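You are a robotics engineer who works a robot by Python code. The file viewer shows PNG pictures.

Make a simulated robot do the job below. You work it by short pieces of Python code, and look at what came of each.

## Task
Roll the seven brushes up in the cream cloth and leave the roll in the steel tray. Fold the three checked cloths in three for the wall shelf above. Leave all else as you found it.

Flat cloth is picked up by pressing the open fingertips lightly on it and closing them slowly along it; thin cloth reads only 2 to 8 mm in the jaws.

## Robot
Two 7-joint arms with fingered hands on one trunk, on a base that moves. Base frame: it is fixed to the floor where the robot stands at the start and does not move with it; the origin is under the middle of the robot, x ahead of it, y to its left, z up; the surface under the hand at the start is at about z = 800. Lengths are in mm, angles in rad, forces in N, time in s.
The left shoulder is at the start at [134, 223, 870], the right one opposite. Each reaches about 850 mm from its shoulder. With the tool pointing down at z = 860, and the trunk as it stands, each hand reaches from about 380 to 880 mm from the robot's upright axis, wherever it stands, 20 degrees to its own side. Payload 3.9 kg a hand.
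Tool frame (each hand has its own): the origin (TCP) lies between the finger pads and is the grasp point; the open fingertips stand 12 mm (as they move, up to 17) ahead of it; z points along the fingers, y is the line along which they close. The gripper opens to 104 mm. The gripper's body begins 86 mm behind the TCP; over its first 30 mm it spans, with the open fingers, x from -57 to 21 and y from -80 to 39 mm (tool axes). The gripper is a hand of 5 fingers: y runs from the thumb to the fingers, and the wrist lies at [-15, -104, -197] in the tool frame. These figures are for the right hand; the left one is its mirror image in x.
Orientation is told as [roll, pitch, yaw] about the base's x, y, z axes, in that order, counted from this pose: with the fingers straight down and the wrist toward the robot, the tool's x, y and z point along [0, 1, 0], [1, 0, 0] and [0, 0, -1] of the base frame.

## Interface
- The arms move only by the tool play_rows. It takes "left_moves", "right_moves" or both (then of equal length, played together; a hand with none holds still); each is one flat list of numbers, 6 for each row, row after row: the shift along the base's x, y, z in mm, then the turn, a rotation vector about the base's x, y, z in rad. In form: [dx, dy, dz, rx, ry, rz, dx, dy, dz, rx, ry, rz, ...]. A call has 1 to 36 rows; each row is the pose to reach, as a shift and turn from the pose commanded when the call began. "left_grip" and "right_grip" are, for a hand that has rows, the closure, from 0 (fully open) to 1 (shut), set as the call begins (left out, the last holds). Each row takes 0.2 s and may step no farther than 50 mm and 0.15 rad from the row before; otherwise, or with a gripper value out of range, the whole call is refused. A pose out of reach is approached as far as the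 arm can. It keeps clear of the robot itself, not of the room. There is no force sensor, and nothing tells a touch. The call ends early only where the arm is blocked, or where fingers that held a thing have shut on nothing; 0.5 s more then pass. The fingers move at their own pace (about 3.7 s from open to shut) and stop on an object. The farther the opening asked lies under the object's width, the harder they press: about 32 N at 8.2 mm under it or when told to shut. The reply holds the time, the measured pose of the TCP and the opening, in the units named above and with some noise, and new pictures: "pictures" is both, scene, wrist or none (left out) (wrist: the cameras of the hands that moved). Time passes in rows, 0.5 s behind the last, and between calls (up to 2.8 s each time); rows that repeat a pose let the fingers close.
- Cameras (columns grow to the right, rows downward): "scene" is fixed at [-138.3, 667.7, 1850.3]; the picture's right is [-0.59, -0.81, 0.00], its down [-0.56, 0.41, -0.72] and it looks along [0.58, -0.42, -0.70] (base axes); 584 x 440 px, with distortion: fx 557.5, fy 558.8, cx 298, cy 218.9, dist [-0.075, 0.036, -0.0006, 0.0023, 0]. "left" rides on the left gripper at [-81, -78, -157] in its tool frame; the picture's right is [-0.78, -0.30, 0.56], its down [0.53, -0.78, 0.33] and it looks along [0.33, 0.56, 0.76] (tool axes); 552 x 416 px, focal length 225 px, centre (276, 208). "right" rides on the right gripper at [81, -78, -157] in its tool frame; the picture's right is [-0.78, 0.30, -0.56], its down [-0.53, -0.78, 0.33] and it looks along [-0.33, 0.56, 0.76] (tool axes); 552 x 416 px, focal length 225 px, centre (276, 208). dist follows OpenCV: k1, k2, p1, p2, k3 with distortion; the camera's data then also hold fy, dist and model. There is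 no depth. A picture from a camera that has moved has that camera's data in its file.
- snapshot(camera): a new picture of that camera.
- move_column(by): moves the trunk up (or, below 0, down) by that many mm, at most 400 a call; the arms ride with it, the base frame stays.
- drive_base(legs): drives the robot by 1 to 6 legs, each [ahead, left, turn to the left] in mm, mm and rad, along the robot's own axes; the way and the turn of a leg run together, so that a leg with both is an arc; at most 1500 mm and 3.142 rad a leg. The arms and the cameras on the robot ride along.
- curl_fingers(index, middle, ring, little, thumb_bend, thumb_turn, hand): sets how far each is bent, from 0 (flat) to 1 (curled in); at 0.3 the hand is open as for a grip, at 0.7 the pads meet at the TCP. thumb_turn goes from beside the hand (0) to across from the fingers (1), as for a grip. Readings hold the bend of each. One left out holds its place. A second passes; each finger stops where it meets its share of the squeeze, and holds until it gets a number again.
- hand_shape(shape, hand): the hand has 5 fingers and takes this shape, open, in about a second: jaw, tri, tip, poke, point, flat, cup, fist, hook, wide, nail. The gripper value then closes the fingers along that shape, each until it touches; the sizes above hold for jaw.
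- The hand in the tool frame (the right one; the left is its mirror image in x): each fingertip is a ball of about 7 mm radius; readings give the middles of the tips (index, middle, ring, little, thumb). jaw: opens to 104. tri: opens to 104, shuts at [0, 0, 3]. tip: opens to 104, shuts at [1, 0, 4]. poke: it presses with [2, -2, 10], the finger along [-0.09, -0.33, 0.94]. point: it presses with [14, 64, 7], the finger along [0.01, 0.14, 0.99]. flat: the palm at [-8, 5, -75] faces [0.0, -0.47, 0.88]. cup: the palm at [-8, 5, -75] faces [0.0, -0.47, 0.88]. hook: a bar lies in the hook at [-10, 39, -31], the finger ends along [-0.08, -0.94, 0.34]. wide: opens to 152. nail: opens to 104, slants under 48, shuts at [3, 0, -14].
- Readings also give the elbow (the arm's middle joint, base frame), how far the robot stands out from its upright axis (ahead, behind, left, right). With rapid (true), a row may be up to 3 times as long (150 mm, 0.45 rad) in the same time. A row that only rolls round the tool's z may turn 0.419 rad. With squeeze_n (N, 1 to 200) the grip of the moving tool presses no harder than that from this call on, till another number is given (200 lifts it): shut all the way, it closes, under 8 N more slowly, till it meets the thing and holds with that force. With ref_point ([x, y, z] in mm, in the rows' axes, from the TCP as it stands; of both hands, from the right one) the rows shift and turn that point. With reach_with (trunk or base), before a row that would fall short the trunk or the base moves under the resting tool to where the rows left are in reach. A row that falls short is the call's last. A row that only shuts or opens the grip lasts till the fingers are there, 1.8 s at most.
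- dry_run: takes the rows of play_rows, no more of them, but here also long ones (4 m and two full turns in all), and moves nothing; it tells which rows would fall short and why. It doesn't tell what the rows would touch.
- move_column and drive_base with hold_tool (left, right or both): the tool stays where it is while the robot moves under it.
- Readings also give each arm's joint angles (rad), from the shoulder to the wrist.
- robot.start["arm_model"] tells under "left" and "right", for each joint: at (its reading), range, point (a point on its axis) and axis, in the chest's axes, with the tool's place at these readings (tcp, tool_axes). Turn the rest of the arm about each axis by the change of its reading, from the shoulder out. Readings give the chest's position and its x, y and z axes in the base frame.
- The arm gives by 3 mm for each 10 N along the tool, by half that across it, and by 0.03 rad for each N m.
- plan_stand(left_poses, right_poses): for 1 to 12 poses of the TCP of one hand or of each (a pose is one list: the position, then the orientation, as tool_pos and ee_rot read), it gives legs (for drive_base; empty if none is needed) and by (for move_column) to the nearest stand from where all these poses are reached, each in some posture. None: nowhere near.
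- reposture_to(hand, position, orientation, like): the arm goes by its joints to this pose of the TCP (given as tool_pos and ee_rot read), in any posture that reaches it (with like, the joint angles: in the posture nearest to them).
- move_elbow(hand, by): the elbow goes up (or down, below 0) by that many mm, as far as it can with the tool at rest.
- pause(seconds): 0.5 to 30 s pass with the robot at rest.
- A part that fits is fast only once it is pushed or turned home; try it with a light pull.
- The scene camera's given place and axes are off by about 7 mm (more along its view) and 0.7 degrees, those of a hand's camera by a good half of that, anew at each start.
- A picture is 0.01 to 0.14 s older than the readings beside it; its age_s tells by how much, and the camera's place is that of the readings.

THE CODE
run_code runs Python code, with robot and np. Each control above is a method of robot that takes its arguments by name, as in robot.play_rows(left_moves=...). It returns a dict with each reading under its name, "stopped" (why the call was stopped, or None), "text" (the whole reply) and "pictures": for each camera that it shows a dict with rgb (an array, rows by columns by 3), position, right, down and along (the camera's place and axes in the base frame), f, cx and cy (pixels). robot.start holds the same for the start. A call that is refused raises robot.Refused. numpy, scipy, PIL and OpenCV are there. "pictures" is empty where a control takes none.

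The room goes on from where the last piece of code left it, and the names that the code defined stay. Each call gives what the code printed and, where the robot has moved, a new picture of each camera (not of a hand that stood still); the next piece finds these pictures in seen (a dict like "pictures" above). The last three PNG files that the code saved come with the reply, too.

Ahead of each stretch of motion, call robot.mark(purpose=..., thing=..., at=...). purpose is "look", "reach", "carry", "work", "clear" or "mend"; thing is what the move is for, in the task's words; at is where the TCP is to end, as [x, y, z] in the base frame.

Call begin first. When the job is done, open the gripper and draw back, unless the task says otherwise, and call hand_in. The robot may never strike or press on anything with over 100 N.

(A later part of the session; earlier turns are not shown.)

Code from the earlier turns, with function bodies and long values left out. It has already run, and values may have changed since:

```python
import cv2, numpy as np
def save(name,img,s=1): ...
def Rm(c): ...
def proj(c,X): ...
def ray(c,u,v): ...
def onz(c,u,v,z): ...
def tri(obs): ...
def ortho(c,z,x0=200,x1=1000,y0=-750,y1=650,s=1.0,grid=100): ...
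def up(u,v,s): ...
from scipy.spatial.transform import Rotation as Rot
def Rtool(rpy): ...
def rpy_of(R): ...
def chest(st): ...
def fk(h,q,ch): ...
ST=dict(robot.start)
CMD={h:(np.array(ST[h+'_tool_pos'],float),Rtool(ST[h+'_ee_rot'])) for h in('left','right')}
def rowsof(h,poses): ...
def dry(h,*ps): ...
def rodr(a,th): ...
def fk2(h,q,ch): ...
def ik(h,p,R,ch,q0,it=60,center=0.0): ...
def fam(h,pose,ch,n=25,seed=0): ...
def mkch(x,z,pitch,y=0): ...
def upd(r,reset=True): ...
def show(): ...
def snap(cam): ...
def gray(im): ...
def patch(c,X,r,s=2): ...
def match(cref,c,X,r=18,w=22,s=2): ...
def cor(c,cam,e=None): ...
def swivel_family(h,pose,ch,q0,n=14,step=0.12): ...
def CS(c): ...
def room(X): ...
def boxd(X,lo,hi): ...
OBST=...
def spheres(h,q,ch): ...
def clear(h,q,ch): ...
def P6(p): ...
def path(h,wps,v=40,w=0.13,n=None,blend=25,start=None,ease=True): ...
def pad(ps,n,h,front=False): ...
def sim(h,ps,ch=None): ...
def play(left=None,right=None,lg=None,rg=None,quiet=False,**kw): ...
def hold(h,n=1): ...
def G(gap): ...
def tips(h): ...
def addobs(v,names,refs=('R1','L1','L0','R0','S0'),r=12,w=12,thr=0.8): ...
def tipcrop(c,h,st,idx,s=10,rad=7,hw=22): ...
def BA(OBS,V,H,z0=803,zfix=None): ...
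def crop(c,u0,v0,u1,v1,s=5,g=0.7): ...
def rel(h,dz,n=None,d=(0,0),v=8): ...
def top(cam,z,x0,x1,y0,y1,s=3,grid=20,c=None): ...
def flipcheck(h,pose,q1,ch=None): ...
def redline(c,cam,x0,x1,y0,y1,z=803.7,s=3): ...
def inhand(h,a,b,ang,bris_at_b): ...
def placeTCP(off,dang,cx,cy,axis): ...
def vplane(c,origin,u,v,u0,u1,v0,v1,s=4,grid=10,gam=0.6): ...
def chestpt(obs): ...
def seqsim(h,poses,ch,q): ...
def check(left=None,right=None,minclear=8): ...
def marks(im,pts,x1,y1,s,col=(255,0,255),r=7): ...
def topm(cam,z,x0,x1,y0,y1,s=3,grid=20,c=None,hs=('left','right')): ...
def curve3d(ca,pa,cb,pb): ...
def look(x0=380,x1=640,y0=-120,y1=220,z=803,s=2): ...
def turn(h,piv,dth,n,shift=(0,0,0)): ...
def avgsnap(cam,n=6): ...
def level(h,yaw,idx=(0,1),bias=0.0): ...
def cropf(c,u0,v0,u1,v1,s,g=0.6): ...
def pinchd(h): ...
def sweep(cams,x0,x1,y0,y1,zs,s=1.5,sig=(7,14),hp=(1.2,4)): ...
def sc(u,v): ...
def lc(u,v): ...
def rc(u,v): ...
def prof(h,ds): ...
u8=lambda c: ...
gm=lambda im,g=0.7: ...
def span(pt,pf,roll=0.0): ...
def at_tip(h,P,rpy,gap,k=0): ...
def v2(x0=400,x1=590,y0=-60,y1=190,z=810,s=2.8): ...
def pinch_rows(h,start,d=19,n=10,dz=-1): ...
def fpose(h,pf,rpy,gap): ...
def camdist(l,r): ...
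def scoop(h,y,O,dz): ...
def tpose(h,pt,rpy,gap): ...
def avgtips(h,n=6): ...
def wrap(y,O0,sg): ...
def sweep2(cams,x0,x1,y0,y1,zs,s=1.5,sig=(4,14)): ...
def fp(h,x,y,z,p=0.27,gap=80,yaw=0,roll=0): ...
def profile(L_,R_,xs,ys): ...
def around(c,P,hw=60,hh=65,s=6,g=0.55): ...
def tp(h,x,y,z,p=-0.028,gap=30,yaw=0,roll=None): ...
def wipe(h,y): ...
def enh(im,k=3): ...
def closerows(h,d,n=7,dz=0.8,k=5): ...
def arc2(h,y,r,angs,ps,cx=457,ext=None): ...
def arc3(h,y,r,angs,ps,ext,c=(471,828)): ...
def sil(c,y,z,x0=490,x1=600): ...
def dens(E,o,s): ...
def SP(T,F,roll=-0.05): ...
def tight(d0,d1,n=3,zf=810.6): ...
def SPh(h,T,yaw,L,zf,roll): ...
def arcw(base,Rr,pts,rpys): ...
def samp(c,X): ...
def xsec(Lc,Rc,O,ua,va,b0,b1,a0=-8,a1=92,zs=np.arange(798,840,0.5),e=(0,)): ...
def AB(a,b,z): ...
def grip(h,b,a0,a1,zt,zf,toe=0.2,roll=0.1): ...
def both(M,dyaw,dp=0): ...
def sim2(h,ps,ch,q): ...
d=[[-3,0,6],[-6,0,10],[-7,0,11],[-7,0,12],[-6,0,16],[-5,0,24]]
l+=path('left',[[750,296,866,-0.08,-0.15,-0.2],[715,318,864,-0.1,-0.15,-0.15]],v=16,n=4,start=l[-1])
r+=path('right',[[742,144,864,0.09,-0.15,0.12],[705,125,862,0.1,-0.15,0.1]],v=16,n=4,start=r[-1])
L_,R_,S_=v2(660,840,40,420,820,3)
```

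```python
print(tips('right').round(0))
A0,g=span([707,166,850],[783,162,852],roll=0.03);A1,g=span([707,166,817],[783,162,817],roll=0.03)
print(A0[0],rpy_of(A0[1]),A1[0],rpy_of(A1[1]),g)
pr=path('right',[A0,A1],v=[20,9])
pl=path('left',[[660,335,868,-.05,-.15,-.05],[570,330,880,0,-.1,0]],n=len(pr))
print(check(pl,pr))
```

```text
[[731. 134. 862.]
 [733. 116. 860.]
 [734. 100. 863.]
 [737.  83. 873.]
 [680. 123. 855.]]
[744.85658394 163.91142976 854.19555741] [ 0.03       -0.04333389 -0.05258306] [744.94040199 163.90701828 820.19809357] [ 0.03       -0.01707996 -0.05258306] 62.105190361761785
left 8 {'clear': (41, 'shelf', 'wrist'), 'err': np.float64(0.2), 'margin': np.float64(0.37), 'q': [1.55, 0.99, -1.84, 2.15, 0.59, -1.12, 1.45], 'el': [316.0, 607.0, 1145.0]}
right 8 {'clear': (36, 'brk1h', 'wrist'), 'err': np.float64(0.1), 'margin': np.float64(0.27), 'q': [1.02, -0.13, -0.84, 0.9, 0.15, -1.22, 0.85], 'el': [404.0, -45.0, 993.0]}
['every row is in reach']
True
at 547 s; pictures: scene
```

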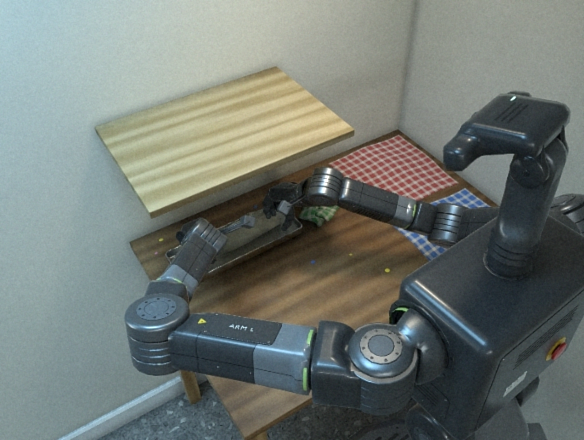

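```python
A2=(A1[0]+[-9,0.5,-1],A1[1]);A3=(A1[0]+[-13,0.5,38],Rtool([0.03,-0.08,-0.05]))
pr=path('right',[A0,A1,A2,A3],v=[14,8,4,14])
pl=path('left',[[660,345,868,-.05,-.15,-.05],[590,345,880,0,-.1,0]],n=6)
print(camdist(pad(pl,len(pr),'left'),pr))
if check(pl,pr):
    robot.mark(purpose='work',thing='cream cloth roll',at=A2[0].round().tolist())
    play(pl,pr,lg=G(38),rg=G(62))
L_=avgsnap('left',4);R_=avgsnap('right',4)
save('t.png',np.hstack([gm(topm('left',822,680,840,60,400,2.2,20,c=u8(L_))),gm(topm('right',822,680,840,60,400,2.2,20,c=u8(R_)))]))
save('t3.png',np.hstack([around(cor(L_,'left'),[770,170,822],75,60,5),around(cor(R_,'right'),[770,190,822],75,60,5)]))
```

```text
84.23251479519047
left 16 {'clear': (42, 'shelf', 'wrist'), 'err': np.float64(0.3), 'margin': np.float64(0.44), 'q': [1.57, 1.0, -1.84, 2.07, 0.63, -1.05, 1.39], 'el': [314.0, 609.0, 1147.0]}
right 16 {'clear': (35, 'brk1h', 'wrist'), 'err': np.float64(0.3), 'margin': np.float64(0.28), 'q': [1.0, -0.08, -0.85, 1.11, 0.11, -1.33, 0.88], 'el': [402.0, -61.0, 985.0]}
['every row is in reach']
t 550.6 stopped None base [98.0, 117.7, 0.013] chest [88.0, 119.7, 1167.6] pitch 0.049 trav [-278.0, 113.0]
  left [590.5, 345.1, 880.0] [0.003, -0.099, 0.002] gap 37.4 jaw q [1.57, 0.99, -1.85, 2.07, 0.62, -1.06, 1.4] el [315.0, 607.0, 1147.0]
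  right [732.3, 163.8, 858.4] [0.031, -0.08, -0.051] gap 62.7 jaw q [1.16, 0.03, -1.18, 1.11, 0.37, -1.28, 1.09] el [426.0, -93.0, 1023.0]
crop 306 15 5
crop 161 150 5
at 551 s; pictures: scene, right, left, t.png, t3.png
```

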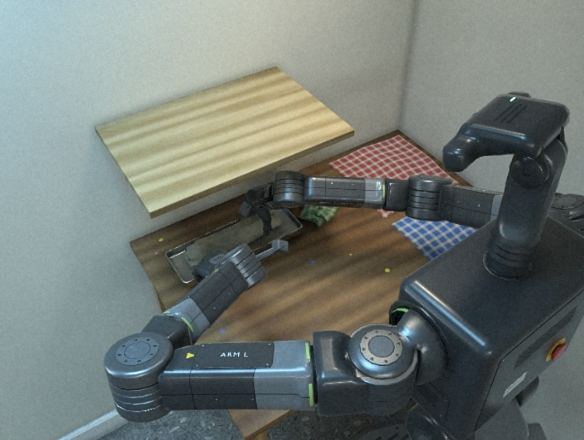

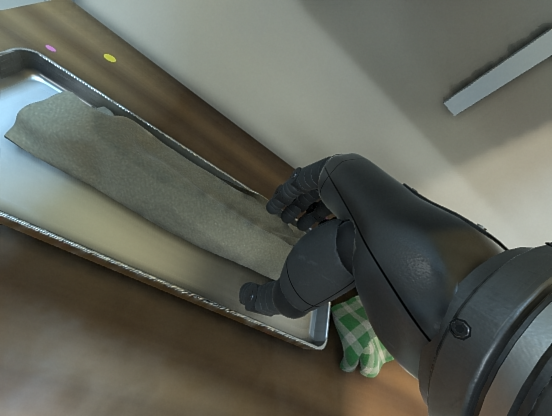

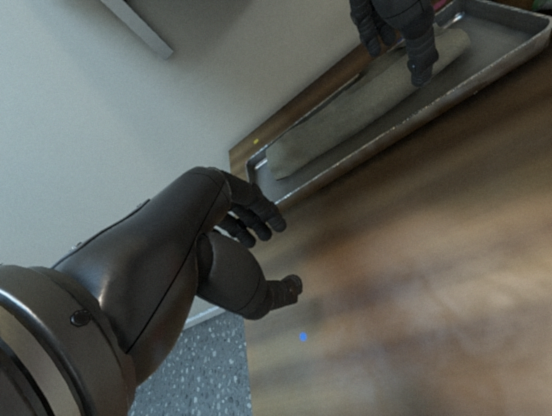

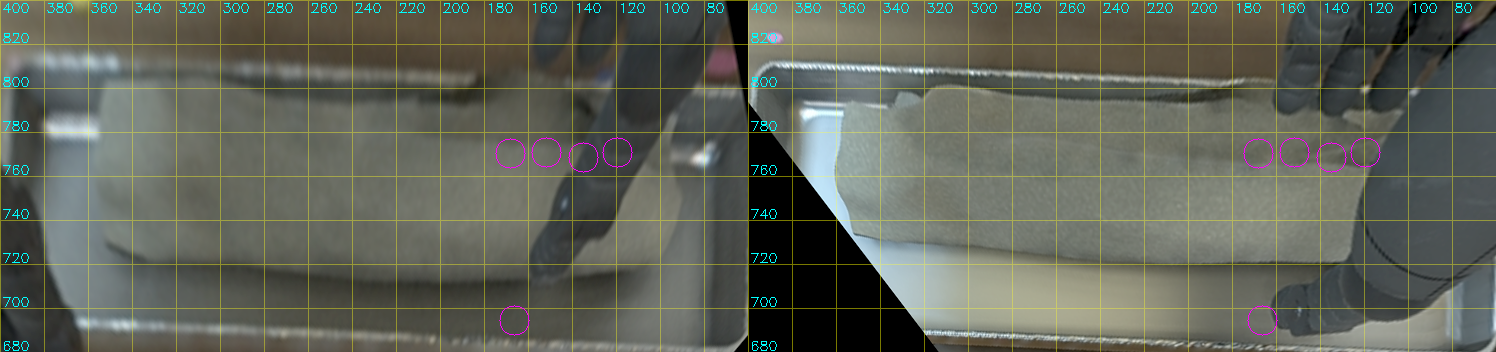

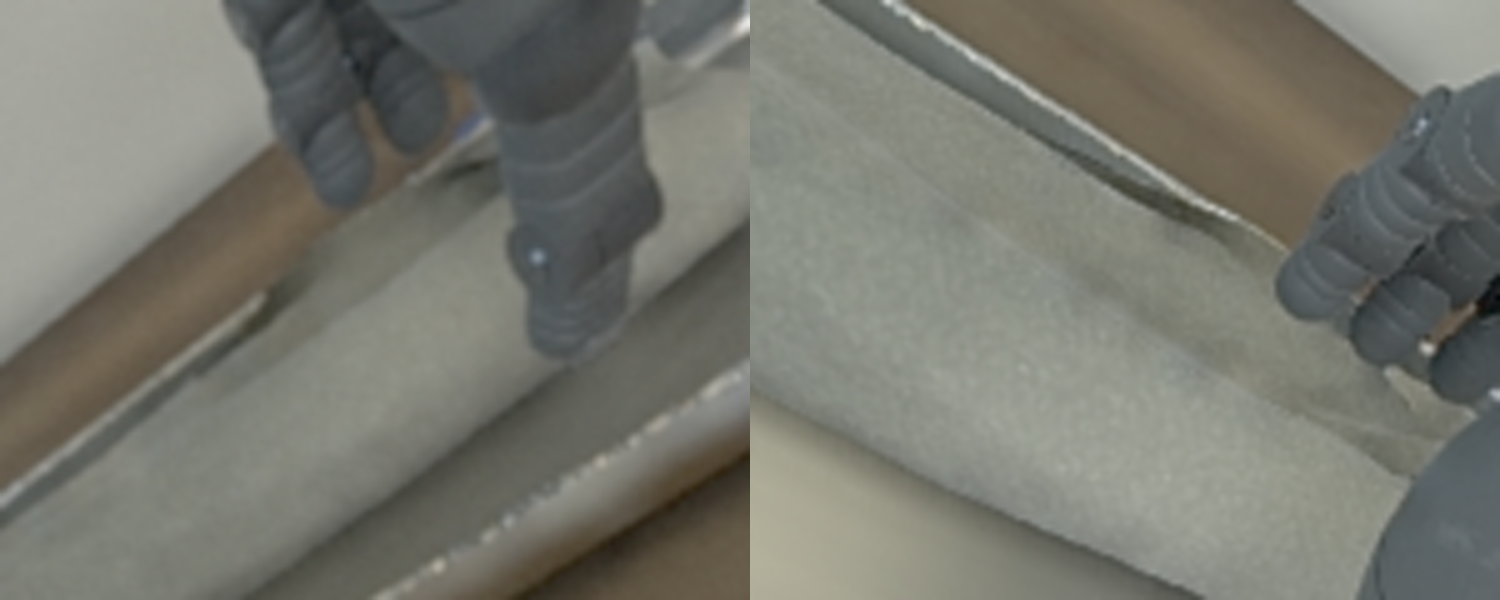

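```python
def chb(bx,by,dz=0):
    c,A=chest(ST);b=np.array(ST['robot x, y, heading'][:2]);return c+np.r_[np.array([bx,by])-b,dz],A
for bx,by in[(98,118),(20,150),(20,200),(-40,200)]:
  for h,yaw in[('right',-0.085),('right',0.3),('left',-0.085),('left',-0.6)]:
    ch=chb(bx,by);q=np.array(ST[h+'_joint angles'])
    p0=CMD[h][0]+np.r_[ch[0]-chest(ST)[0]]
    ps=path(h,[[427,-160,860,0,0,yaw],[427,-160,810,0,0,yaw]],start=(p0,CMD[h][1]))
    q1,s1=sim2(h,ps,ch,q)
    ps2=path(h,[[440,100,810,0,0,yaw],[520,310,810,0,0,yaw]],start=ps[-1])
    q2,s2=sim2(h,ps2,ch,q1)
    print(bx,by,h,yaw,s1,'\n      ',s2)
```

```text
98 118 right -0.085 {'clear': (-82, 'side', 'elbow'), 'err': 14.9, 'margin': 0.0, 'q': [0.51, 1.37, -1.11, 2.44, 0.29, -1.16, 1.42], 'el': [179.0, -420.0, 1091.0]} 
       {'clear': (-69, 'side', 'elbow'), 'err': 0.0, 'margin': 0.05, 'q': [0.87, -0.29, -1.29, 1.33, 0.08, -1.71, 1.39], 'el': [357.0, 11.0, 955.0]}
98 118 right 0.3 {'clear': (-89, 'side', 'elbow'), 'err': 0.1, 'margin': 0.05, 'q': [0.57, 1.48, -1.16, 2.37, 0.45, -0.77, 1.02], 'el': [164.0, -428.0, 1125.0]} 
       {'clear': (-82, 'side', 'elbow'), 'err': 0.0, 'margin': 0.08, 'q': [0.89, -0.16, -1.3, 1.46, 0.21, -1.51, 1.08], 'el': [370.0, -28.0, 952.0]}
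98 118 left -0.085 {'clear': (19, 'table', 'knuck'), 'err': 107.9, 'margin': 0.0, 'q': [1.02, -0.4, -1.64, 1.23, 0.36, -1.65, 1.61], 'el': [369.0, 199.0, 996.0]} 
       {'clear': (32, 'table', 'knuck'), 'err': 48.0, 'margin': 0.0, 'q': [1.13, 0.98, -1.57, 2.17, 0.48, -1.17, 1.32], 'el': [297.0, 605.0, 1068.0]}
98 118 left -0.6 {'clear': (45, 'table', 'knuck'), 'err': 0.0, 'margin': 0.0, 'q': [1.33, -0.4, -1.85, 1.39, 0.68, -1.2, 1.42], 'el': [407.0, 201.0, 1074.0]} 
       {'clear': (45, 'table', 'knuck'), 'err': 0.0, 'margin': 0.06, 'q': [1.72, 0.97, -2.26, 2.07, 0.66, -0.54, 1.03], 'el': [320.0, 606.0, 1170.0]}
20 150 right -0.085 {'clear': (-46, 'side', 'elbow'), 'err': 0.0, 'margin': 0.25, 'q': [0.62, 1.3, -1.03, 2.19, 0.51, -1.05, 1.19], 'el': [121.0, -381.0, 1079.0]} 
       {'clear': (-35, 'side', 'elbow'), 'err': 0.0, 'margin': 0.18, 'q': [0.98, -0.22, -1.25, 1.19, 0.19, -1.54, 1.31], 'el': [308.0, 21.0, 980.0]}
20 150 right 0.3 {'clear': (-54, 'side', 'elbow'), 'err': 0.0, 'margin': 0.33, 'q': [0.68, 1.38, -1.09, 2.11, 0.78, -0.72, 0.69], 'el': [110.0, -389.0, 1102.0]} 
       {'clear': (-45, 'side', 'elbow'), 'err': 0.0, 'margin': 0.3, 'q': [0.99, -0.1, -1.25, 1.3, 0.33, -1.34, 0.98], 'el': [317.0, -17.0, 977.0]}
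20 150 left -0.085 {'clear': (5, 'table', 'knuck'), 'err': 211.8, 'margin': 0.0, 'q': [1.12, -0.4, -1.6, 0.88, 0.45, -1.43, 1.48], 'el': [306.0, 231.0, 1022.0]} 
       {'clear': (14, 'table', 'knuck'), 'err': 153.0, 'margin': 0.0, 'q': [1.18, 0.78, -1.52, 1.88, 0.59, -1.13, 1.21], 'el': [268.0, 593.0, 1058.0]}
20 150 left -0.6 {'clear': (31, 'table', 'knuck'), 'err': 73.6, 'margin': 0.0, 'q': [1.2, -0.4, -1.65, 1.0, 0.64, -1.09, 1.06], 'el': [316.0, 231.0, 1042.0]} 
       {'clear': (44, 'table', 'knuck'), 'err': 6.4, 'margin': 0.0, 'q': [1.37, 0.85, -1.73, 1.79, 0.96, -0.69, 0.59], 'el': [267.0, 610.0, 1101.0]}
20 200 right -0.085 {'clear': (-8, 'side', 'elbow'), 'err': 0.0, 'margin': 0.32, 'q': [0.6, 1.42, -1.04, 2.12, 0.58, -0.87, 1.14], 'el': [98.0, -342.0, 1112.0]} 
       {'clear': (0, 'side', 'elbow'), 'err': 0.0, 'margin': 0.3, 'q': [0.96, -0.06, -1.24, 1.38, 0.21, -1.59, 1.3], 'el': [312.0, 21.0, 968.0]}
20 200 right 0.3 {'clear': (-11, 'side', 'elbow'), 'err': 0.1, 'margin': 0.41, 'q': [0.67, 1.47, -1.11, 2.02, 0.95, -0.58, 0.52], 'el': [91.0, -346.0, 1127.0]} 
       {'clear': (-5, 'side', 'elbow'), 'err': 0.1, 'margin': 0.33, 'q': [0.97, 0.05, -1.24, 1.47, 0.36, -1.36, 0.97], 'el': [317.0, -16.0, 969.0]}
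20 200 left -0.085 {'clear': (-15, 'table', 'knuck'), 'err': 358.8, 'margin': 0.0, 'q': [1.12, -0.4, -1.6, 0.72, 0.46, -1.41, 1.47], 'el': [306.0, 281.0, 1021.0]} 
       {'clear': (-9, 'table', 'knuck'), 'err': 305.0, 'margin': 0.0, 'q': [1.17, 0.64, -1.51, 1.85, 0.56, -1.22, 1.26], 'el': [292.0, 607.0, 1044.0]}
20 200 left -0.6 {'clear': (0, 'table', 'knuck'), 'err': 236.1, 'margin': 0.0, 'q': [1.16, -0.4, -1.6, 0.79, 0.61, -1.08, 0.98], 'el': [311.0, 281.0, 1030.0]} 
       {'clear': (9, 'table', 'knuck'), 'err': 176.8, 'margin': 0.0, 'q': [1.24, 0.73, -1.57, 1.78, 0.87, -0.83, 0.64], 'el': [283.0, 632.0, 1068.0]}
-40 200 right -0.085 {'clear': (4, 'side', 'elbow'), 'err': 0.0, 'margin': 0.49, 'q': [0.7, 1.26, -1.0, 1.93, 0.69, -0.92, 0.95], 'el': [74.0, -327.0, 1076.0]} 
       {'clear': (15, 'side', 'elbow'), 'err': 0.0, 'margin': 0.28, 'q': [1.05, -0.12, -1.21, 1.12, 0.27, -1.42, 1.22], 'el': [266.0, 40.0, 994.0]}
-40 200 right 0.3 {'clear': (-1, 'side', 'elbow'), 'err': 0.0, 'margin': 0.49, 'q': [0.76, 1.31, -1.06, 1.83, 1.08, -0.69, 0.34], 'el': [70.0, -332.0, 1091.0]} 
       {'clear': (8, 'side', 'elbow'), 'err': 0.0, 'margin': 0.39, 'q': [1.05, -0.01, -1.21, 1.21, 0.44, -1.21, 0.86], 'el': [271.0, 4.0, 992.0]}
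-40 200 left -0.085 {'clear': (-6, 'table', 'knuck'), 'err': 409.2, 'margin': 0.0, 'q': [1.19, -0.4, -1.61, 0.5, 0.56, -1.26, 1.37], 'el': [255.0, 281.0, 1041.0]} 
       {'clear': (-2, 'table', 'knuck'), 'err': 355.5, 'margin': 0.0, 'q': [1.24, 0.56, -1.53, 1.61, 0.66, -1.1, 1.16], 'el': [253.0, 584.0, 1057.0]}
-40 200 left -0.6 {'clear': (2, 'table', 'knuck'), 'err': 299.2, 'margin': 0.0, 'q': [1.22, -0.4, -1.6, 0.54, 0.76, -0.93, 0.82], 'el': [259.0, 281.0, 1048.0]} 
       {'clear': (8, 'table', 'knuck'), 'err': 240.0, 'margin': 0.0, 'q': [1.3, 0.63, -1.59, 1.52, 1.05, -0.76, 0.46], 'el': [248.0, 603.0, 1076.0]}
at 551 s; pictures: none, as the robot has not moved
```

```python
print(ST['stands out'], OBST)
S_=avgsnap('scene',4)
save('s.png',cropf(S_,140,240,584,440,3,0.6))
print([k for k in robot.start.keys()])
```

```text
[700.0, 380.0, 560.0, 290.0] {'shelf': ([-319, -462, 1144], [10, 0, 1162]), 'back': ([2, -2000, 0], [200, 2000, 3000]), 'side': ([-3000, -1200, 0], [200, -903, 3000]), 'table': ([-620, -903, 765], [0, 0, 803]), 'brk1': ([-15, -440, 1020], [5, -370, 1145]), 'brk2': ([-15, -90, 1020], [5, -20, 1145]), 'brk1h': ([-250, -440, 1128], [5, -370, 1145]), 'brk2h': ([-250, -90, 1128], [5, -20, 1145])}
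['stopped', 'text', 'time_s', 'left_tool_pos', 'left_ee_rot', 'left_finger_gap', 'left_shape', 'left_bend', 'left_fingertips', 'left_joint angles', 'left_elbow', 'right_tool_pos', 'right_ee_rot', 'right_finger_gap', 'right_shape', 'right_bend', 'right_fingertips', 'right_joint angles', 'right_elbow', 'trunk travel left (down, up)', 'robot x, y, heading', 'stands out', 'chest position', 'chest axes', 'pictures', 'arm_model']
at 551 s; pictures: s.png
```

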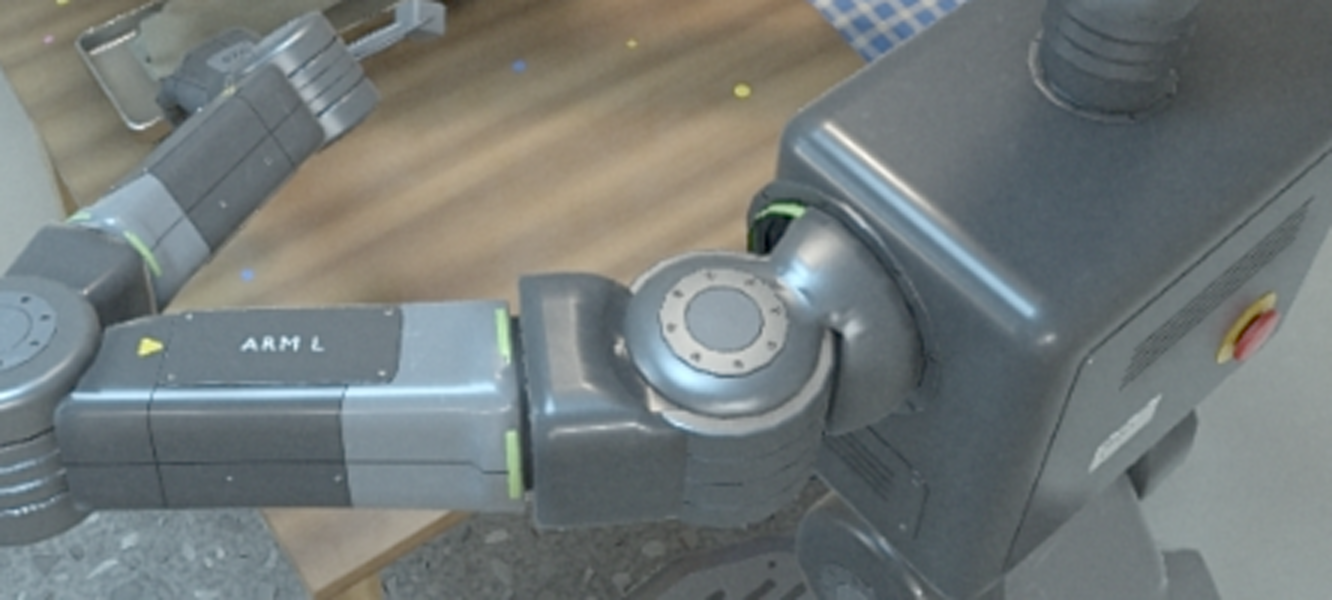

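```python
c=cor(S_,'scene')
save('s.png',cropf(S_,220,390,440,440,6,0.5))
save('t.png',cropf(S_,150,330,260,440,6,0.5))
for z in(0,100,200,300):
    print(z,[np.round(onz(c,u,v,z)).tolist() for u,v in[(348,439),(362,427),(385,419),(405,419)]])
for z in(800,770,700,650): print(z,[np.round(onz(c,u,v,z)).tolist() for u,v in[(244,438),(266,431),(266,439),(252,439)]])
```

```text
0 [[427.0, 60.0, 0.0], [431.0, -7.0, 0.0], [405.0, -90.0, 0.0], [363.0, -146.0, 0.0]]
100 [[396.0, 92.0, 100.0], [400.0, 30.0, 100.0], [376.0, -49.0, 100.0], [336.0, -102.0, 100.0]]
200 [[366.0, 125.0, 200.0], [369.0, 66.0, 200.0], [347.0, -8.0, 200.0], [309.0, -58.0, 200.0]]
300 [[335.0, 158.0, 300.0], [339.0, 103.0, 300.0], [317.0, 33.0, 300.0], [282.0, -14.0, 300.0]]
800 [[304.0, 482.0, 800.0], [290.0, 440.0, 800.0], [277.0, 449.0, 800.0], [293.0, 471.0, 800.0]]
770 [[316.0, 477.0, 770.0], [302.0, 434.0, 770.0], [289.0, 443.0, 770.0], [305.0, 466.0, 770.0]]
700 [[345.0, 465.0, 700.0], [331.0, 419.0, 700.0], [316.0, 429.0, 700.0], [334.0, 453.0, 700.0]]
650 [[366.0, 456.0, 650.0], [351.0, 408.0, 650.0], [336.0, 418.0, 650.0], [354.0, 443.0, 650.0]]
at 551 s; pictures: s.png, t.png
```

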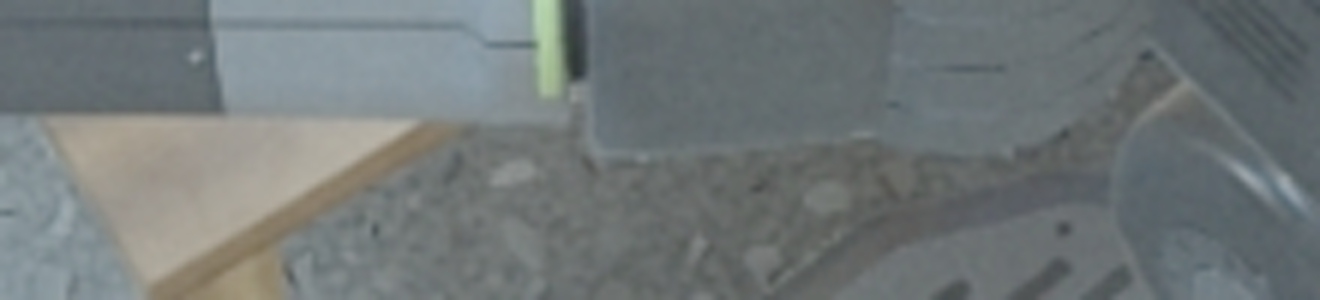

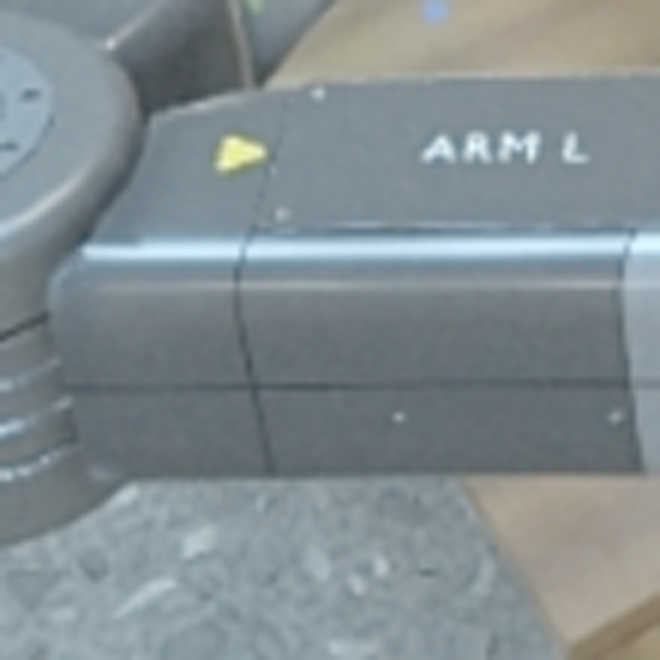

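```python
YW=-0.056;EX=np.array([np.cos(YW),np.sin(YW),0]);EY=np.array([-np.sin(YW),np.cos(YW),0])
SF=np.array([589,234.5,1161.])   # middle of shelf front edge
def SH(d,s,h): return SF+EX*d+EY*s+[0,0,h]
def shp(h,d,s,z,p,sep=225,yaw=0,roll=0):
    m=1 if h=='left' else -1
    return (SH(d,s+m*sep/2,z),Rot.from_euler('z',YW).as_matrix()@Rtool([-m*roll,p,-m*yaw]))
for bx,dz in[(120,0),(120,110),(160,0),(160,110),(200,110)]:
  for p in(-0.5,-0.8):
    out=[]
    for h in('left','right'):
        ch=chb(bx,118,dz);q=np.array([1.3,0.9,-1.5,1.8,0.6,-1.0,1.2])
        ps=path(h,[shp(h,280,-45,130,p),shp(h,280,-45,90,p),shp(h,250,-45,70,p),shp(h,203,-45,12,p)],start=shp(h,20,-45,130,p))
        q,e,J=ik(h,*shp(h,20,-45,130,p),ch,q,it=100,center=0.05)
        q1,s1=sim2(h,ps,ch,q);print(bx,dz,p,h,q.round(2),J[3].round(),s1)
```

```text
120 0 -0.5 left [ 2.09  0.86 -1.25  1.98  1.13 -1.5   1.03] [ 344.  580. 1271.] {'clear': (27, 'back', 'knuck'), 'err': 0.2, 'margin': 0.54, 'q': [1.79, 0.65, -1.41, 1.52, 0.83, -1.07, 0.95], 'el': [411.0, 529.0, 1212.0]}
120 0 -0.5 right [ 2.28  0.45 -1.46  1.88  1.12 -1.67  1.43] [ 391. -224. 1351.] {'clear': (27, 'back', 'knuck'), 'err': 0.2, 'margin': 0.38, 'q': [1.97, 0.37, -1.65, 1.48, 0.8, -1.24, 1.33], 'el': [447.0, -201.0, 1267.0]}
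120 0 -0.8 left [ 1.93  0.94 -1.18  2.21  0.77 -1.42  1.17] [ 339.  599. 1232.] {'clear': (12, 'shelf', 'wrist'), 'err': 0.1, 'margin': 0.36, 'q': [1.6, 0.73, -1.32, 1.71, 0.35, -0.98, 1.19], 'el': [401.0, 549.0, 1162.0]}
120 0 -0.8 right [ 2.19  0.46 -1.46  2.1   0.75 -1.75  1.55] [ 406. -228. 1328.] {'clear': (12, 'shelf', 'wrist'), 'err': 0.0, 'margin': 0.3, 'q': [1.86, 0.42, -1.66, 1.66, 0.35, -1.3, 1.55], 'el': [451.0, -217.0, 1234.0]}
120 110 -0.5 left [ 1.84  0.96 -1.28  2.22  0.89 -1.43  1.19] [ 341.  602. 1322.] {'clear': (27, 'back', 'knuck'), 'err': 0.1, 'margin': 0.35, 'q': [1.56, 0.69, -1.42, 1.61, 0.58, -0.99, 1.1], 'el': [409.0, 539.0, 1261.0]}
120 110 -0.5 right [ 2.08  0.47 -1.54  2.11  0.91 -1.7   1.64] [ 422. -231. 1407.] {'clear': (27, 'back', 'knuck'), 'err': 0.1, 'margin': 0.36, 'q': [1.78, 0.4, -1.72, 1.57, 0.57, -1.22, 1.5], 'el': [459.0, -208.0, 1319.0]}
120 110 -0.8 left [ 1.63  1.02 -1.24  2.4   0.44 -1.38  1.31] [ 331.  614. 1281.] {'clear': (12, 'shelf', 'wrist'), 'err': 0.0, 'margin': 0.18, 'q': [1.35, 0.74, -1.32, 1.73, 0.05, -0.92, 1.35], 'el': [391.0, 551.0, 1210.0]}
120 110 -0.8 right [ 1.88  0.45 -1.51  2.27  0.44 -1.89  1.63] [ 446. -224. 1353.] {'clear': (12, 'shelf', 'wrist'), 'err': 0.0, 'margin': 0.19, 'q': [1.61, 0.43, -1.68, 1.68, 0.08, -1.31, 1.65], 'el': [459.0, -218.0, 1268.0]}
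160 0 -0.5 left [ 2.15  0.9  -1.24  2.1   1.2  -1.55  1.1 ] [ 367.  590. 1278.] {'clear': (27, 'back', 'knuck'), 'err': 0.1, 'margin': 0.47, 'q': [1.82, 0.73, -1.43, 1.7, 0.82, -1.14, 1.03], 'el': [435.0, 550.0, 1217.0]}
160 0 -0.5 right [ 2.37  0.46 -1.47  1.98  1.22 -1.7   1.52] [ 411. -228. 1371.] {'clear': (27, 'back', 'knuck'), 'err': 0.1, 'margin': 0.34, 'q': [2.03, 0.42, -1.7, 1.65, 0.83, -1.31, 1.43], 'el': [474.0, -216.0, 1284.0]}
160 0 -0.8 left [ 1.99  0.98 -1.17  2.33  0.84 -1.49  1.22] [ 363.  607. 1242.] {'clear': (12, 'shelf', 'wrist'), 'err': 0.0, 'margin': 0.24, 'q': [1.63, 0.8, -1.35, 1.88, 0.35, -1.07, 1.25], 'el': [425.0, 568.0, 1168.0]}
160 0 -0.8 right [ 2.33  0.46 -1.51  2.19  0.88 -1.79  1.67] [ 422. -228. 1360.] {'clear': (12, 'shelf', 'wrist'), 'err': 0.0, 'margin': 0.27, 'q': [1.97, 0.45, -1.76, 1.82, 0.4, -1.38, 1.66], 'el': [479.0, -226.0, 1262.0]}
160 110 -0.5 left [ 1.89  1.   -1.28  2.35  0.95 -1.49  1.25] [ 367.  610. 1329.] {'clear': (27, 'back', 'knuck'), 'err': 0.0, 'margin': 0.22, 'q': [1.58, 0.77, -1.44, 1.79, 0.56, -1.07, 1.18], 'el': [432.0, 559.0, 1265.0]}
160 110 -0.5 right [ 2.2   0.46 -1.59  2.22  1.02 -1.72  1.77] [ 446. -229. 1437.] {'clear': (27, 'back', 'knuck'), 'err': 0.0, 'margin': 0.33, 'q': [1.86, 0.43, -1.81, 1.74, 0.6, -1.29, 1.63], 'el': [490.0, -219.0, 1342.0]}
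160 110 -0.8 left [ 1.68  1.06 -1.24  2.51  0.49 -1.47  1.36] [ 359.  621. 1289.] {'clear': (12, 'shelf', 'wrist'), 'err': 0.0, 'margin': 0.04, 'q': [1.37, 0.81, -1.37, 1.9, 0.04, -1.02, 1.4], 'el': [416.0, 570.0, 1216.0]}
160 110 -0.8 right [ 2.13  0.41 -1.67  2.37  0.64 -1.91  1.88] [ 463. -212. 1421.] {'clear': (12, 'shelf', 'wrist'), 'err': 0.0, 'margin': 0.16, 'q': [1.8, 0.43, -1.91, 1.84, 0.18, -1.41, 1.85], 'el': [495.0, -218.0, 1322.0]}
200 110 -0.5 left [ 1.96  1.04 -1.27  2.47  1.03 -1.55  1.32] [ 393.  617. 1338.] {'clear': (27, 'back', 'knuck'), 'err': 0.0, 'margin': 0.1, 'q': [1.6, 0.84, -1.48, 1.95, 0.54, -1.14, 1.26], 'el': [457.0, 576.0, 1271.0]}
200 110 -0.5 right [ 2.33  0.44 -1.62  2.32  1.14 -1.72  1.9 ] [ 463. -222. 1472.] {'clear': (27, 'back', 'knuck'), 'err': 0.0, 'margin': 0.24, 'q': [1.96, 0.44, -1.9, 1.89, 0.63, -1.34, 1.76], 'el': [521.0, -223.0, 1369.0]}
200 110 -0.8 left [ 1.75  1.11 -1.24  2.51  0.56 -1.55  1.42] [ 384.  629. 1299.] {'clear': (12, 'shelf', 'wrist'), 'err': 58.0, 'margin': 0.0, 'q': [1.39, 0.88, -1.42, 2.06, 0.03, -1.11, 1.46], 'el': [441.0, 586.0, 1224.0]}
200 110 -0.8 right [ 2.38  0.33 -1.79  2.46  0.86 -1.87  2.14] [ 464. -187. 1487.] {'clear': (12, 'shelf', 'wrist'), 'err': 0.0, 'margin': 0.09, 'q': [2.0, 0.36, -2.12, 1.99, 0.29, -1.49, 2.07], 'el': [526.0, -201.0, 1379.0]}
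at 551 s; pictures: none, as the robot has not moved
```

```python
def legs_to(*pts):
    x,y,th=ST['robot x, y, heading'];out=[];c,s=np.cos(th),np.sin(th)
    for X,Y in pts:
        dx,dy=X-x,Y-y;out.append([float(c*dx+s*dy),float(-s*dx+c*dy),0.0]);x,y=X,Y
    return out
print(tips('right').round(0),tips('left').round(0))
robot.mark(purpose='reach',thing='blue checked cloth',at=[428,-160,840])
r=robot.drive_base(legs=legs_to((15,125),(-20,230)));upd(r);show()
B0,g=span([378,-157,850],[480,-166,850],roll=0.02);print(B0[0],rpy_of(B0[1]),g)
pr=path('right',[[520,60,885,0.02,-0.04,-0.07],B0],v=45)
pl=path('left',[[470,495,880,0,-0.05,0]],n=5)
check(pl,pr)
```

```text
[[770. 168. 858.]
 [771. 151. 857.]
 [768. 135. 861.]
 [770. 119. 871.]
 [694. 166. 852.]] [[617. 339. 879.]
 [617. 356. 879.]
 [616. 372. 883.]
 [617. 387. 895.]
 [563. 345. 874.]]
t 553.2 stopped None base [-12.7, 233.1, 0.015] chest [-27.8, 231.1, 1167.6] pitch 0.05 trav [-278.0, 113.0]
  left [474.8, 456.0, 879.8] [0.003, -0.099, 0.0] gap 37.4 jaw q [1.57, 0.99, -1.85, 2.07, 0.62, -1.06, 1.4] el [199.0, 719.0, 1147.0]
  right [616.7, 275.0, 857.6] [0.031, -0.079, -0.051] gap 62.7 jaw q [1.16, 0.03, -1.18, 1.11, 0.37, -1.28, 1.09] el [309.0, 19.0, 1023.0]
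[ 428.95391728 -161.56017825  853.19910221] [ 0.02       -0.01269509 -0.08800737] 88.39628899525607
left 13 {'clear': (116, 'table', 'knuck'), 'err': np.float64(0.3), 'margin': np.float64(0.45), 'q': [1.61, 1.09, -1.86, 2.04, 0.74, -0.98, 1.26], 'el': [173.0, 737.0, 1154.0]}
right 13 {'clear': (22, 'side', 'elbow'), 'err': np.float64(0.0), 'margin': np.float64(0.48), 'q': [0.68, 1.43, -0.94, 2.01, 0.84, -0.86, 0.9], 'el': [63.0, -314.0, 1120.0]}
['every row is in reach']
at 553 s; pictures: scene, right, left
```

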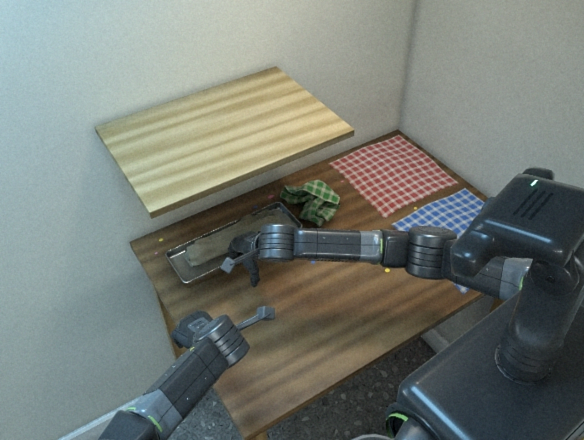

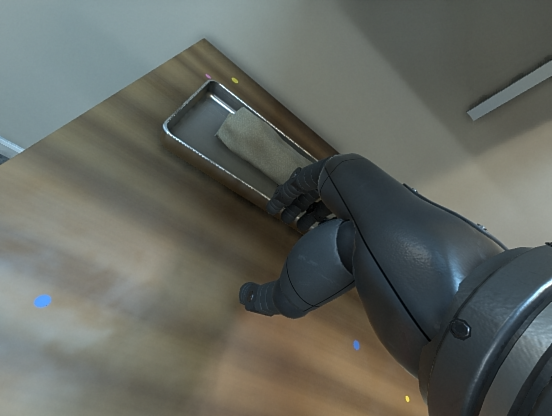

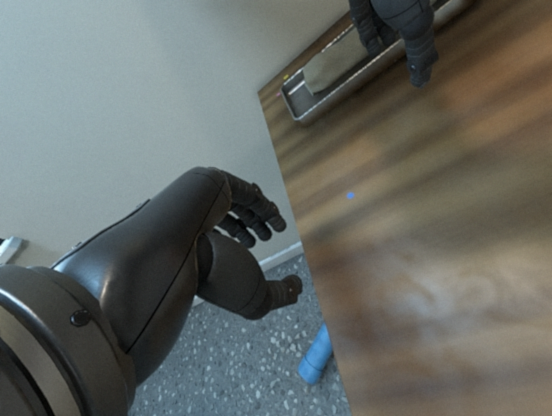

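```python
c=cor(seen['left'],'left');print('floor thing',onz(c,308,378,40).round(),onz(c,328,328,40).round())
play(pl,pr,rg=G(88))
R_=avgsnap('right',4);S_=avgsnap('scene',4)
save('t.png',np.hstack([gm(topm('right',802,240,620,-440,-60,1.9,40,c=u8(R_))),gm(topm('scene',802,240,620,-440,-60,1.9,40,c=u8(S_)))]))
```

```text
floor thing [414. 944.  40.] [551. 790.  40.]
t 557.0 stopped None base [-12.7, 233.0, 0.015] chest [-29.6, 229.0, 1167.4] pitch 0.048 trav [-278.0, 113.0]
  left [469.3, 494.8, 880.0] [0.004, -0.051, 0.0] gap 37.4 jaw q [1.59, 1.09, -1.86, 2.04, 0.73, -0.98, 1.26] el [172.0, 737.0, 1152.1]
  right [429.0, -160.9, 853.5] [0.023, -0.016, -0.086] gap 89.3 jaw q [0.66, 1.42, -0.92, 2.0, 0.83, -0.85, 0.9] el [62.0, -314.0, 1117.0]
at 557 s; pictures: scene, right, left, t.png
```

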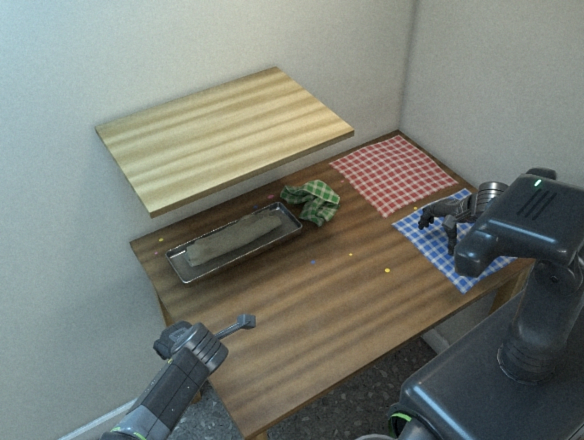

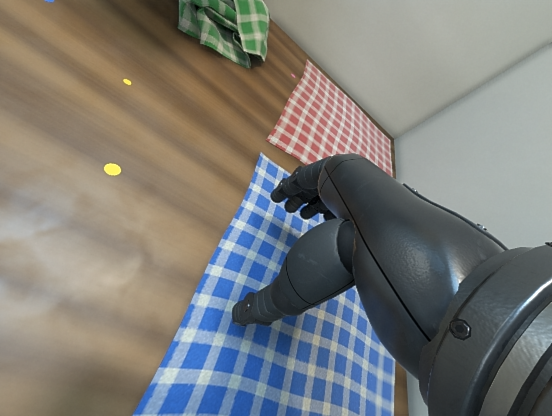

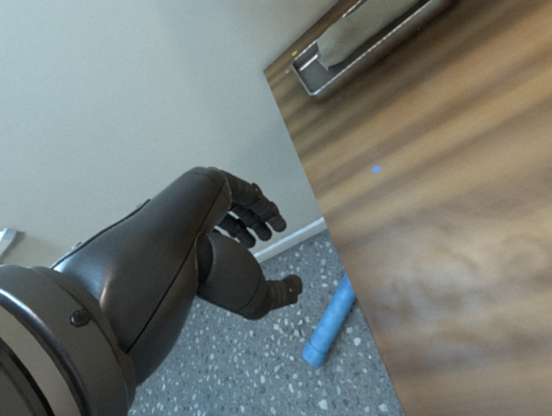

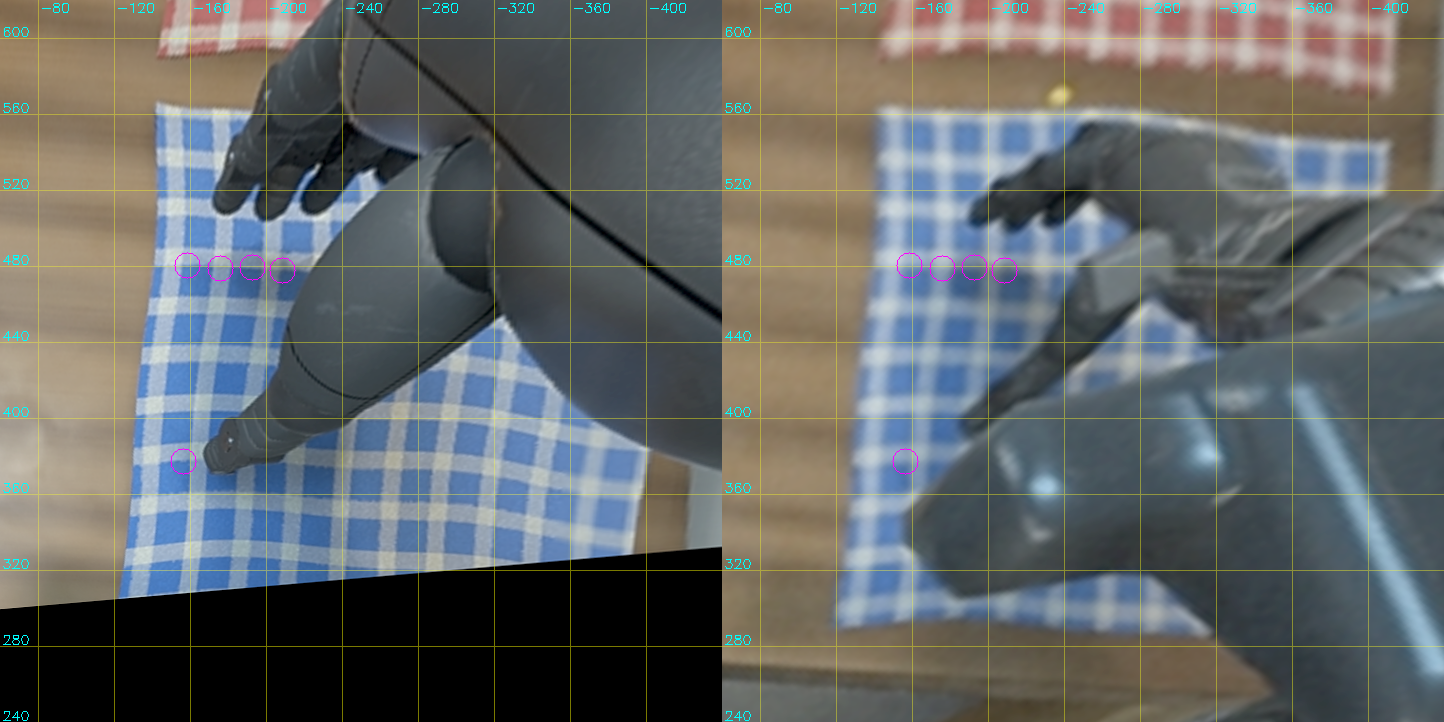

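```python
B1,g=span([378,-157,806],[480,-166,806],roll=0.02)
B2=(B1[0]+[5,215,0],B1[1]);R3=Rot.from_euler('z',0.03).as_matrix()@B1[1];B3=(B1[0]+[80,428,0],R3)
p1=path('right',[B1],v=14);p2=path('right',[B2,B3],v=30,start=B1)
robot.mark(purpose='carry',thing='blue checked cloth',at=B3[0].round().tolist())
if check(None,p1+p2):
    play(None,p1);print(tips('right').round(1))
    play(None,p2);print(tips('right').round(1))
R_=avgsnap('right',4);S_=avgsnap('scene',4);L_=avgsnap('left',4)
save('t.png',np.hstack([gm(topm('left',802,320,700,-40,340,1.9,40,c=u8(L_))),gm(topm('scene',802,320,700,-40,340,1.9,40,c=u8(S_)))]))
```

```text
right 23 {'clear': (21, 'side', 'elbow'), 'err': np.float64(0.4), 'margin': np.float64(0.42), 'q': [0.93, 0.13, -1.17, 1.51, 0.25, -1.5, 1.2], 'el': [271.0, -17.0, 962.0]}
['every row is in reach']
t 558.5 stopped None base [-12.7, 233.0, 0.015] chest [-29.9, 229.4, 1167.5] pitch 0.048 trav [-278.0, 113.0]
  left [469.1, 495.3, 880.0] [0.004, -0.051, 0.0] gap 37.4 jaw q [1.59, 1.09, -1.86, 2.04, 0.73, -0.98, 1.26] el [172.0, 737.0, 1152.1]
  right [429.2, -160.8, 812.3] [0.023, -0.014, -0.084] gap 89.3 jaw q [0.59, 1.37, -0.95, 1.94, 0.72, -0.79, 0.95] el [68.0, -310.0, 1098.0]
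[[ 480.4 -158.7  809. ]
 [ 478.8 -175.6  808.7]
 [ 479.4 -192.9  813. ]
 [ 477.8 -208.5  827.5]
 [ 377.  -158.   807.9]]
t 562.6 stopped None base [-12.7, 233.0, 0.015] chest [-29.4, 231.1, 1167.3] pitch 0.048 trav [-278.0, 113.0]
  left [469.9, 496.4, 879.8] [0.002, -0.051, 0.0] gap 37.4 jaw q [1.59, 1.09, -1.85, 2.04, 0.73, -0.98, 1.26] el [172.0, 737.0, 1152.1]
  right [508.8, 268.3, 812.4] [0.023, -0.009, -0.054] gap 85.8 jaw q [0.95, 0.14, -1.19, 1.51, 0.27, -1.5, 1.22] el [274.0, -19.0, 965.0]
[[556.1 271.7 809.4]
 [556.3 254.5 808.4]
 [552.6 238.8 812.8]
 [552.6 222.5 825.7]
 [459.8 269.2 808.1]]
at 563 s; pictures: scene, right, t.png
```

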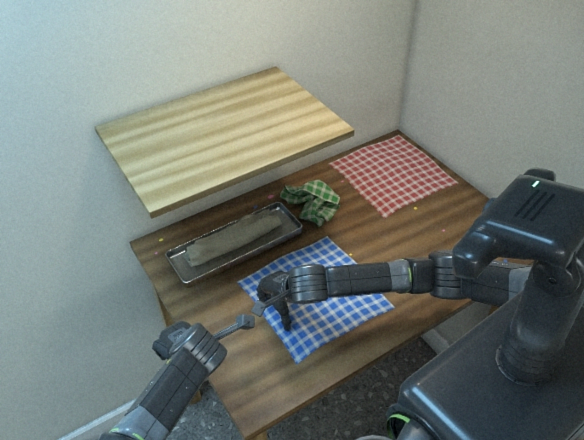

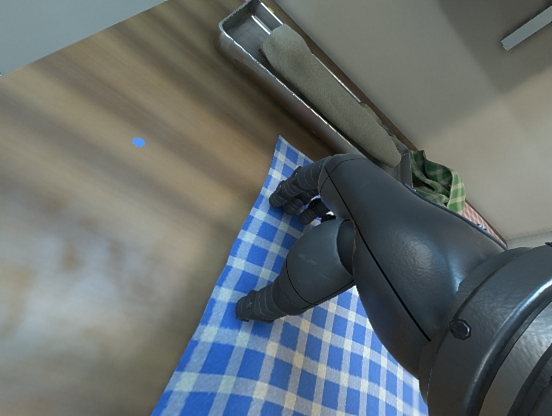

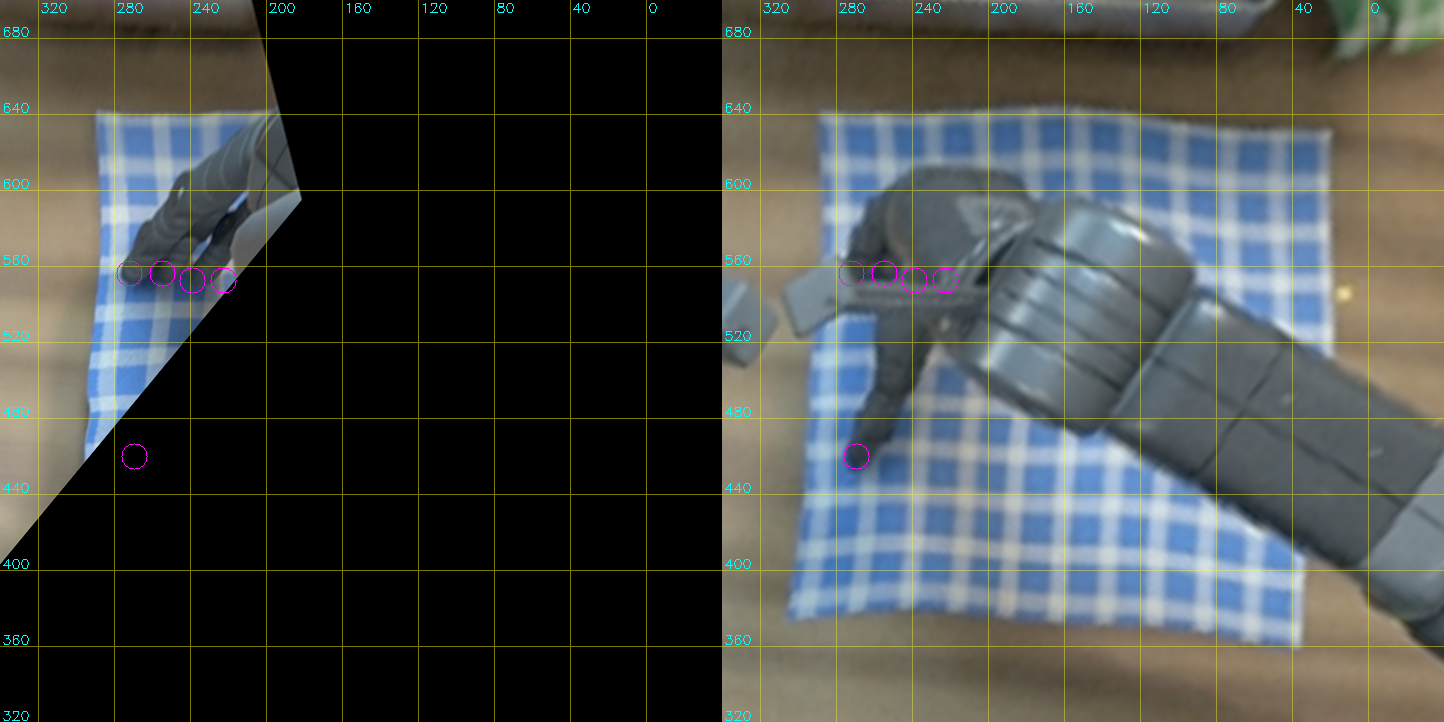

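```python
def ppose(h,x,y,z,yaw,L=52,roll=0.02):
    u=np.array([np.cos(yaw),np.sin(yaw),0]);m=-1 if h=='left' else 1
    return SPh(h,np.array([x,y,z])-u*L/2,yaw,L,z,m*roll)
YB=-0.065
PL=ppose('left',459,273,826,YB);PR=ppose('right',445,50,826,YB)
pr=path('right',[(CMD['right'][0]+[0,-4,26],CMD['right'][1]),(PR[0]+[8,30,14],PR[1]),PR],v=[16,42,20])
pl=path('left',[(CMD['left'][0]+[0,-12,-4],CMD['left'][1]),(PL[0]+[0,30,14],PL[1]),PL],v=[5,42,20],n=len(pr))
print(camdist(pl,pr))
robot.mark(purpose='reach',thing='blue checked cloth',at=PR[0].round().tolist())
if check(pl,pr):
    # open grip only once clear of the cloth
    play(pl[:2],pr[:2],quiet=True);play(pl[2:],pr[2:],lg=G(38),rg=G(38))
def v3(x0,x1,y0,y1,z,s,g=20):
    cl=avgsnap('left',4);cr=avgsnap('right',4);cs=avgsnap('scene',4)
    save('t.png',np.hstack([gm(topm('left',z,x0,x1,y0,y1,s,g,c=u8(cl))),gm(topm('right',z,x0,x1,y0,y1,s,g,c=u8(cr)))]));return cl,cr,cs
L_,R_,S_=v3(340,660,0,330,802,2.2)
```

```text
67.88035820628777
left 10 {'clear': (64, 'table', 'knuck'), 'err': np.float64(0.2), 'margin': np.float64(0.46), 'q': [1.44, 0.47, -1.82, 1.89, 0.62, -1.25, 1.61], 'el': [301.0, 587.0, 1104.0]}
right 10 {'clear': (52, 'table', 'knuck'), 'err': np.float64(0.4), 'margin': np.float64(0.43), 'q': [0.76, 0.82, -1.02, 2.09, 0.43, -1.41, 1.16], 'el': [177.0, -219.0, 991.0]}
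['every row is in reach']
t 567.1 stopped None base [-12.7, 233.0, 0.015] chest [-28.7, 228.7, 1167.6] pitch 0.049 trav [-278.0, 113.0]
  left [458.2, 273.4, 828.9] [-0.016, -0.028, -0.063] gap 37.4 jaw q [1.43, 0.47, -1.82, 1.9, 0.6, -1.26, 1.62] el [301.0, 587.0, 1101.0]
  right [445.2, 49.9, 828.9] [0.021, -0.021, -0.066] gap 38.7 jaw q [0.76, 0.82, -1.03, 2.08, 0.42, -1.41, 1.16] el [177.0, -219.0, 990.0]
at 567 s; pictures: scene, right, left, t.png
```

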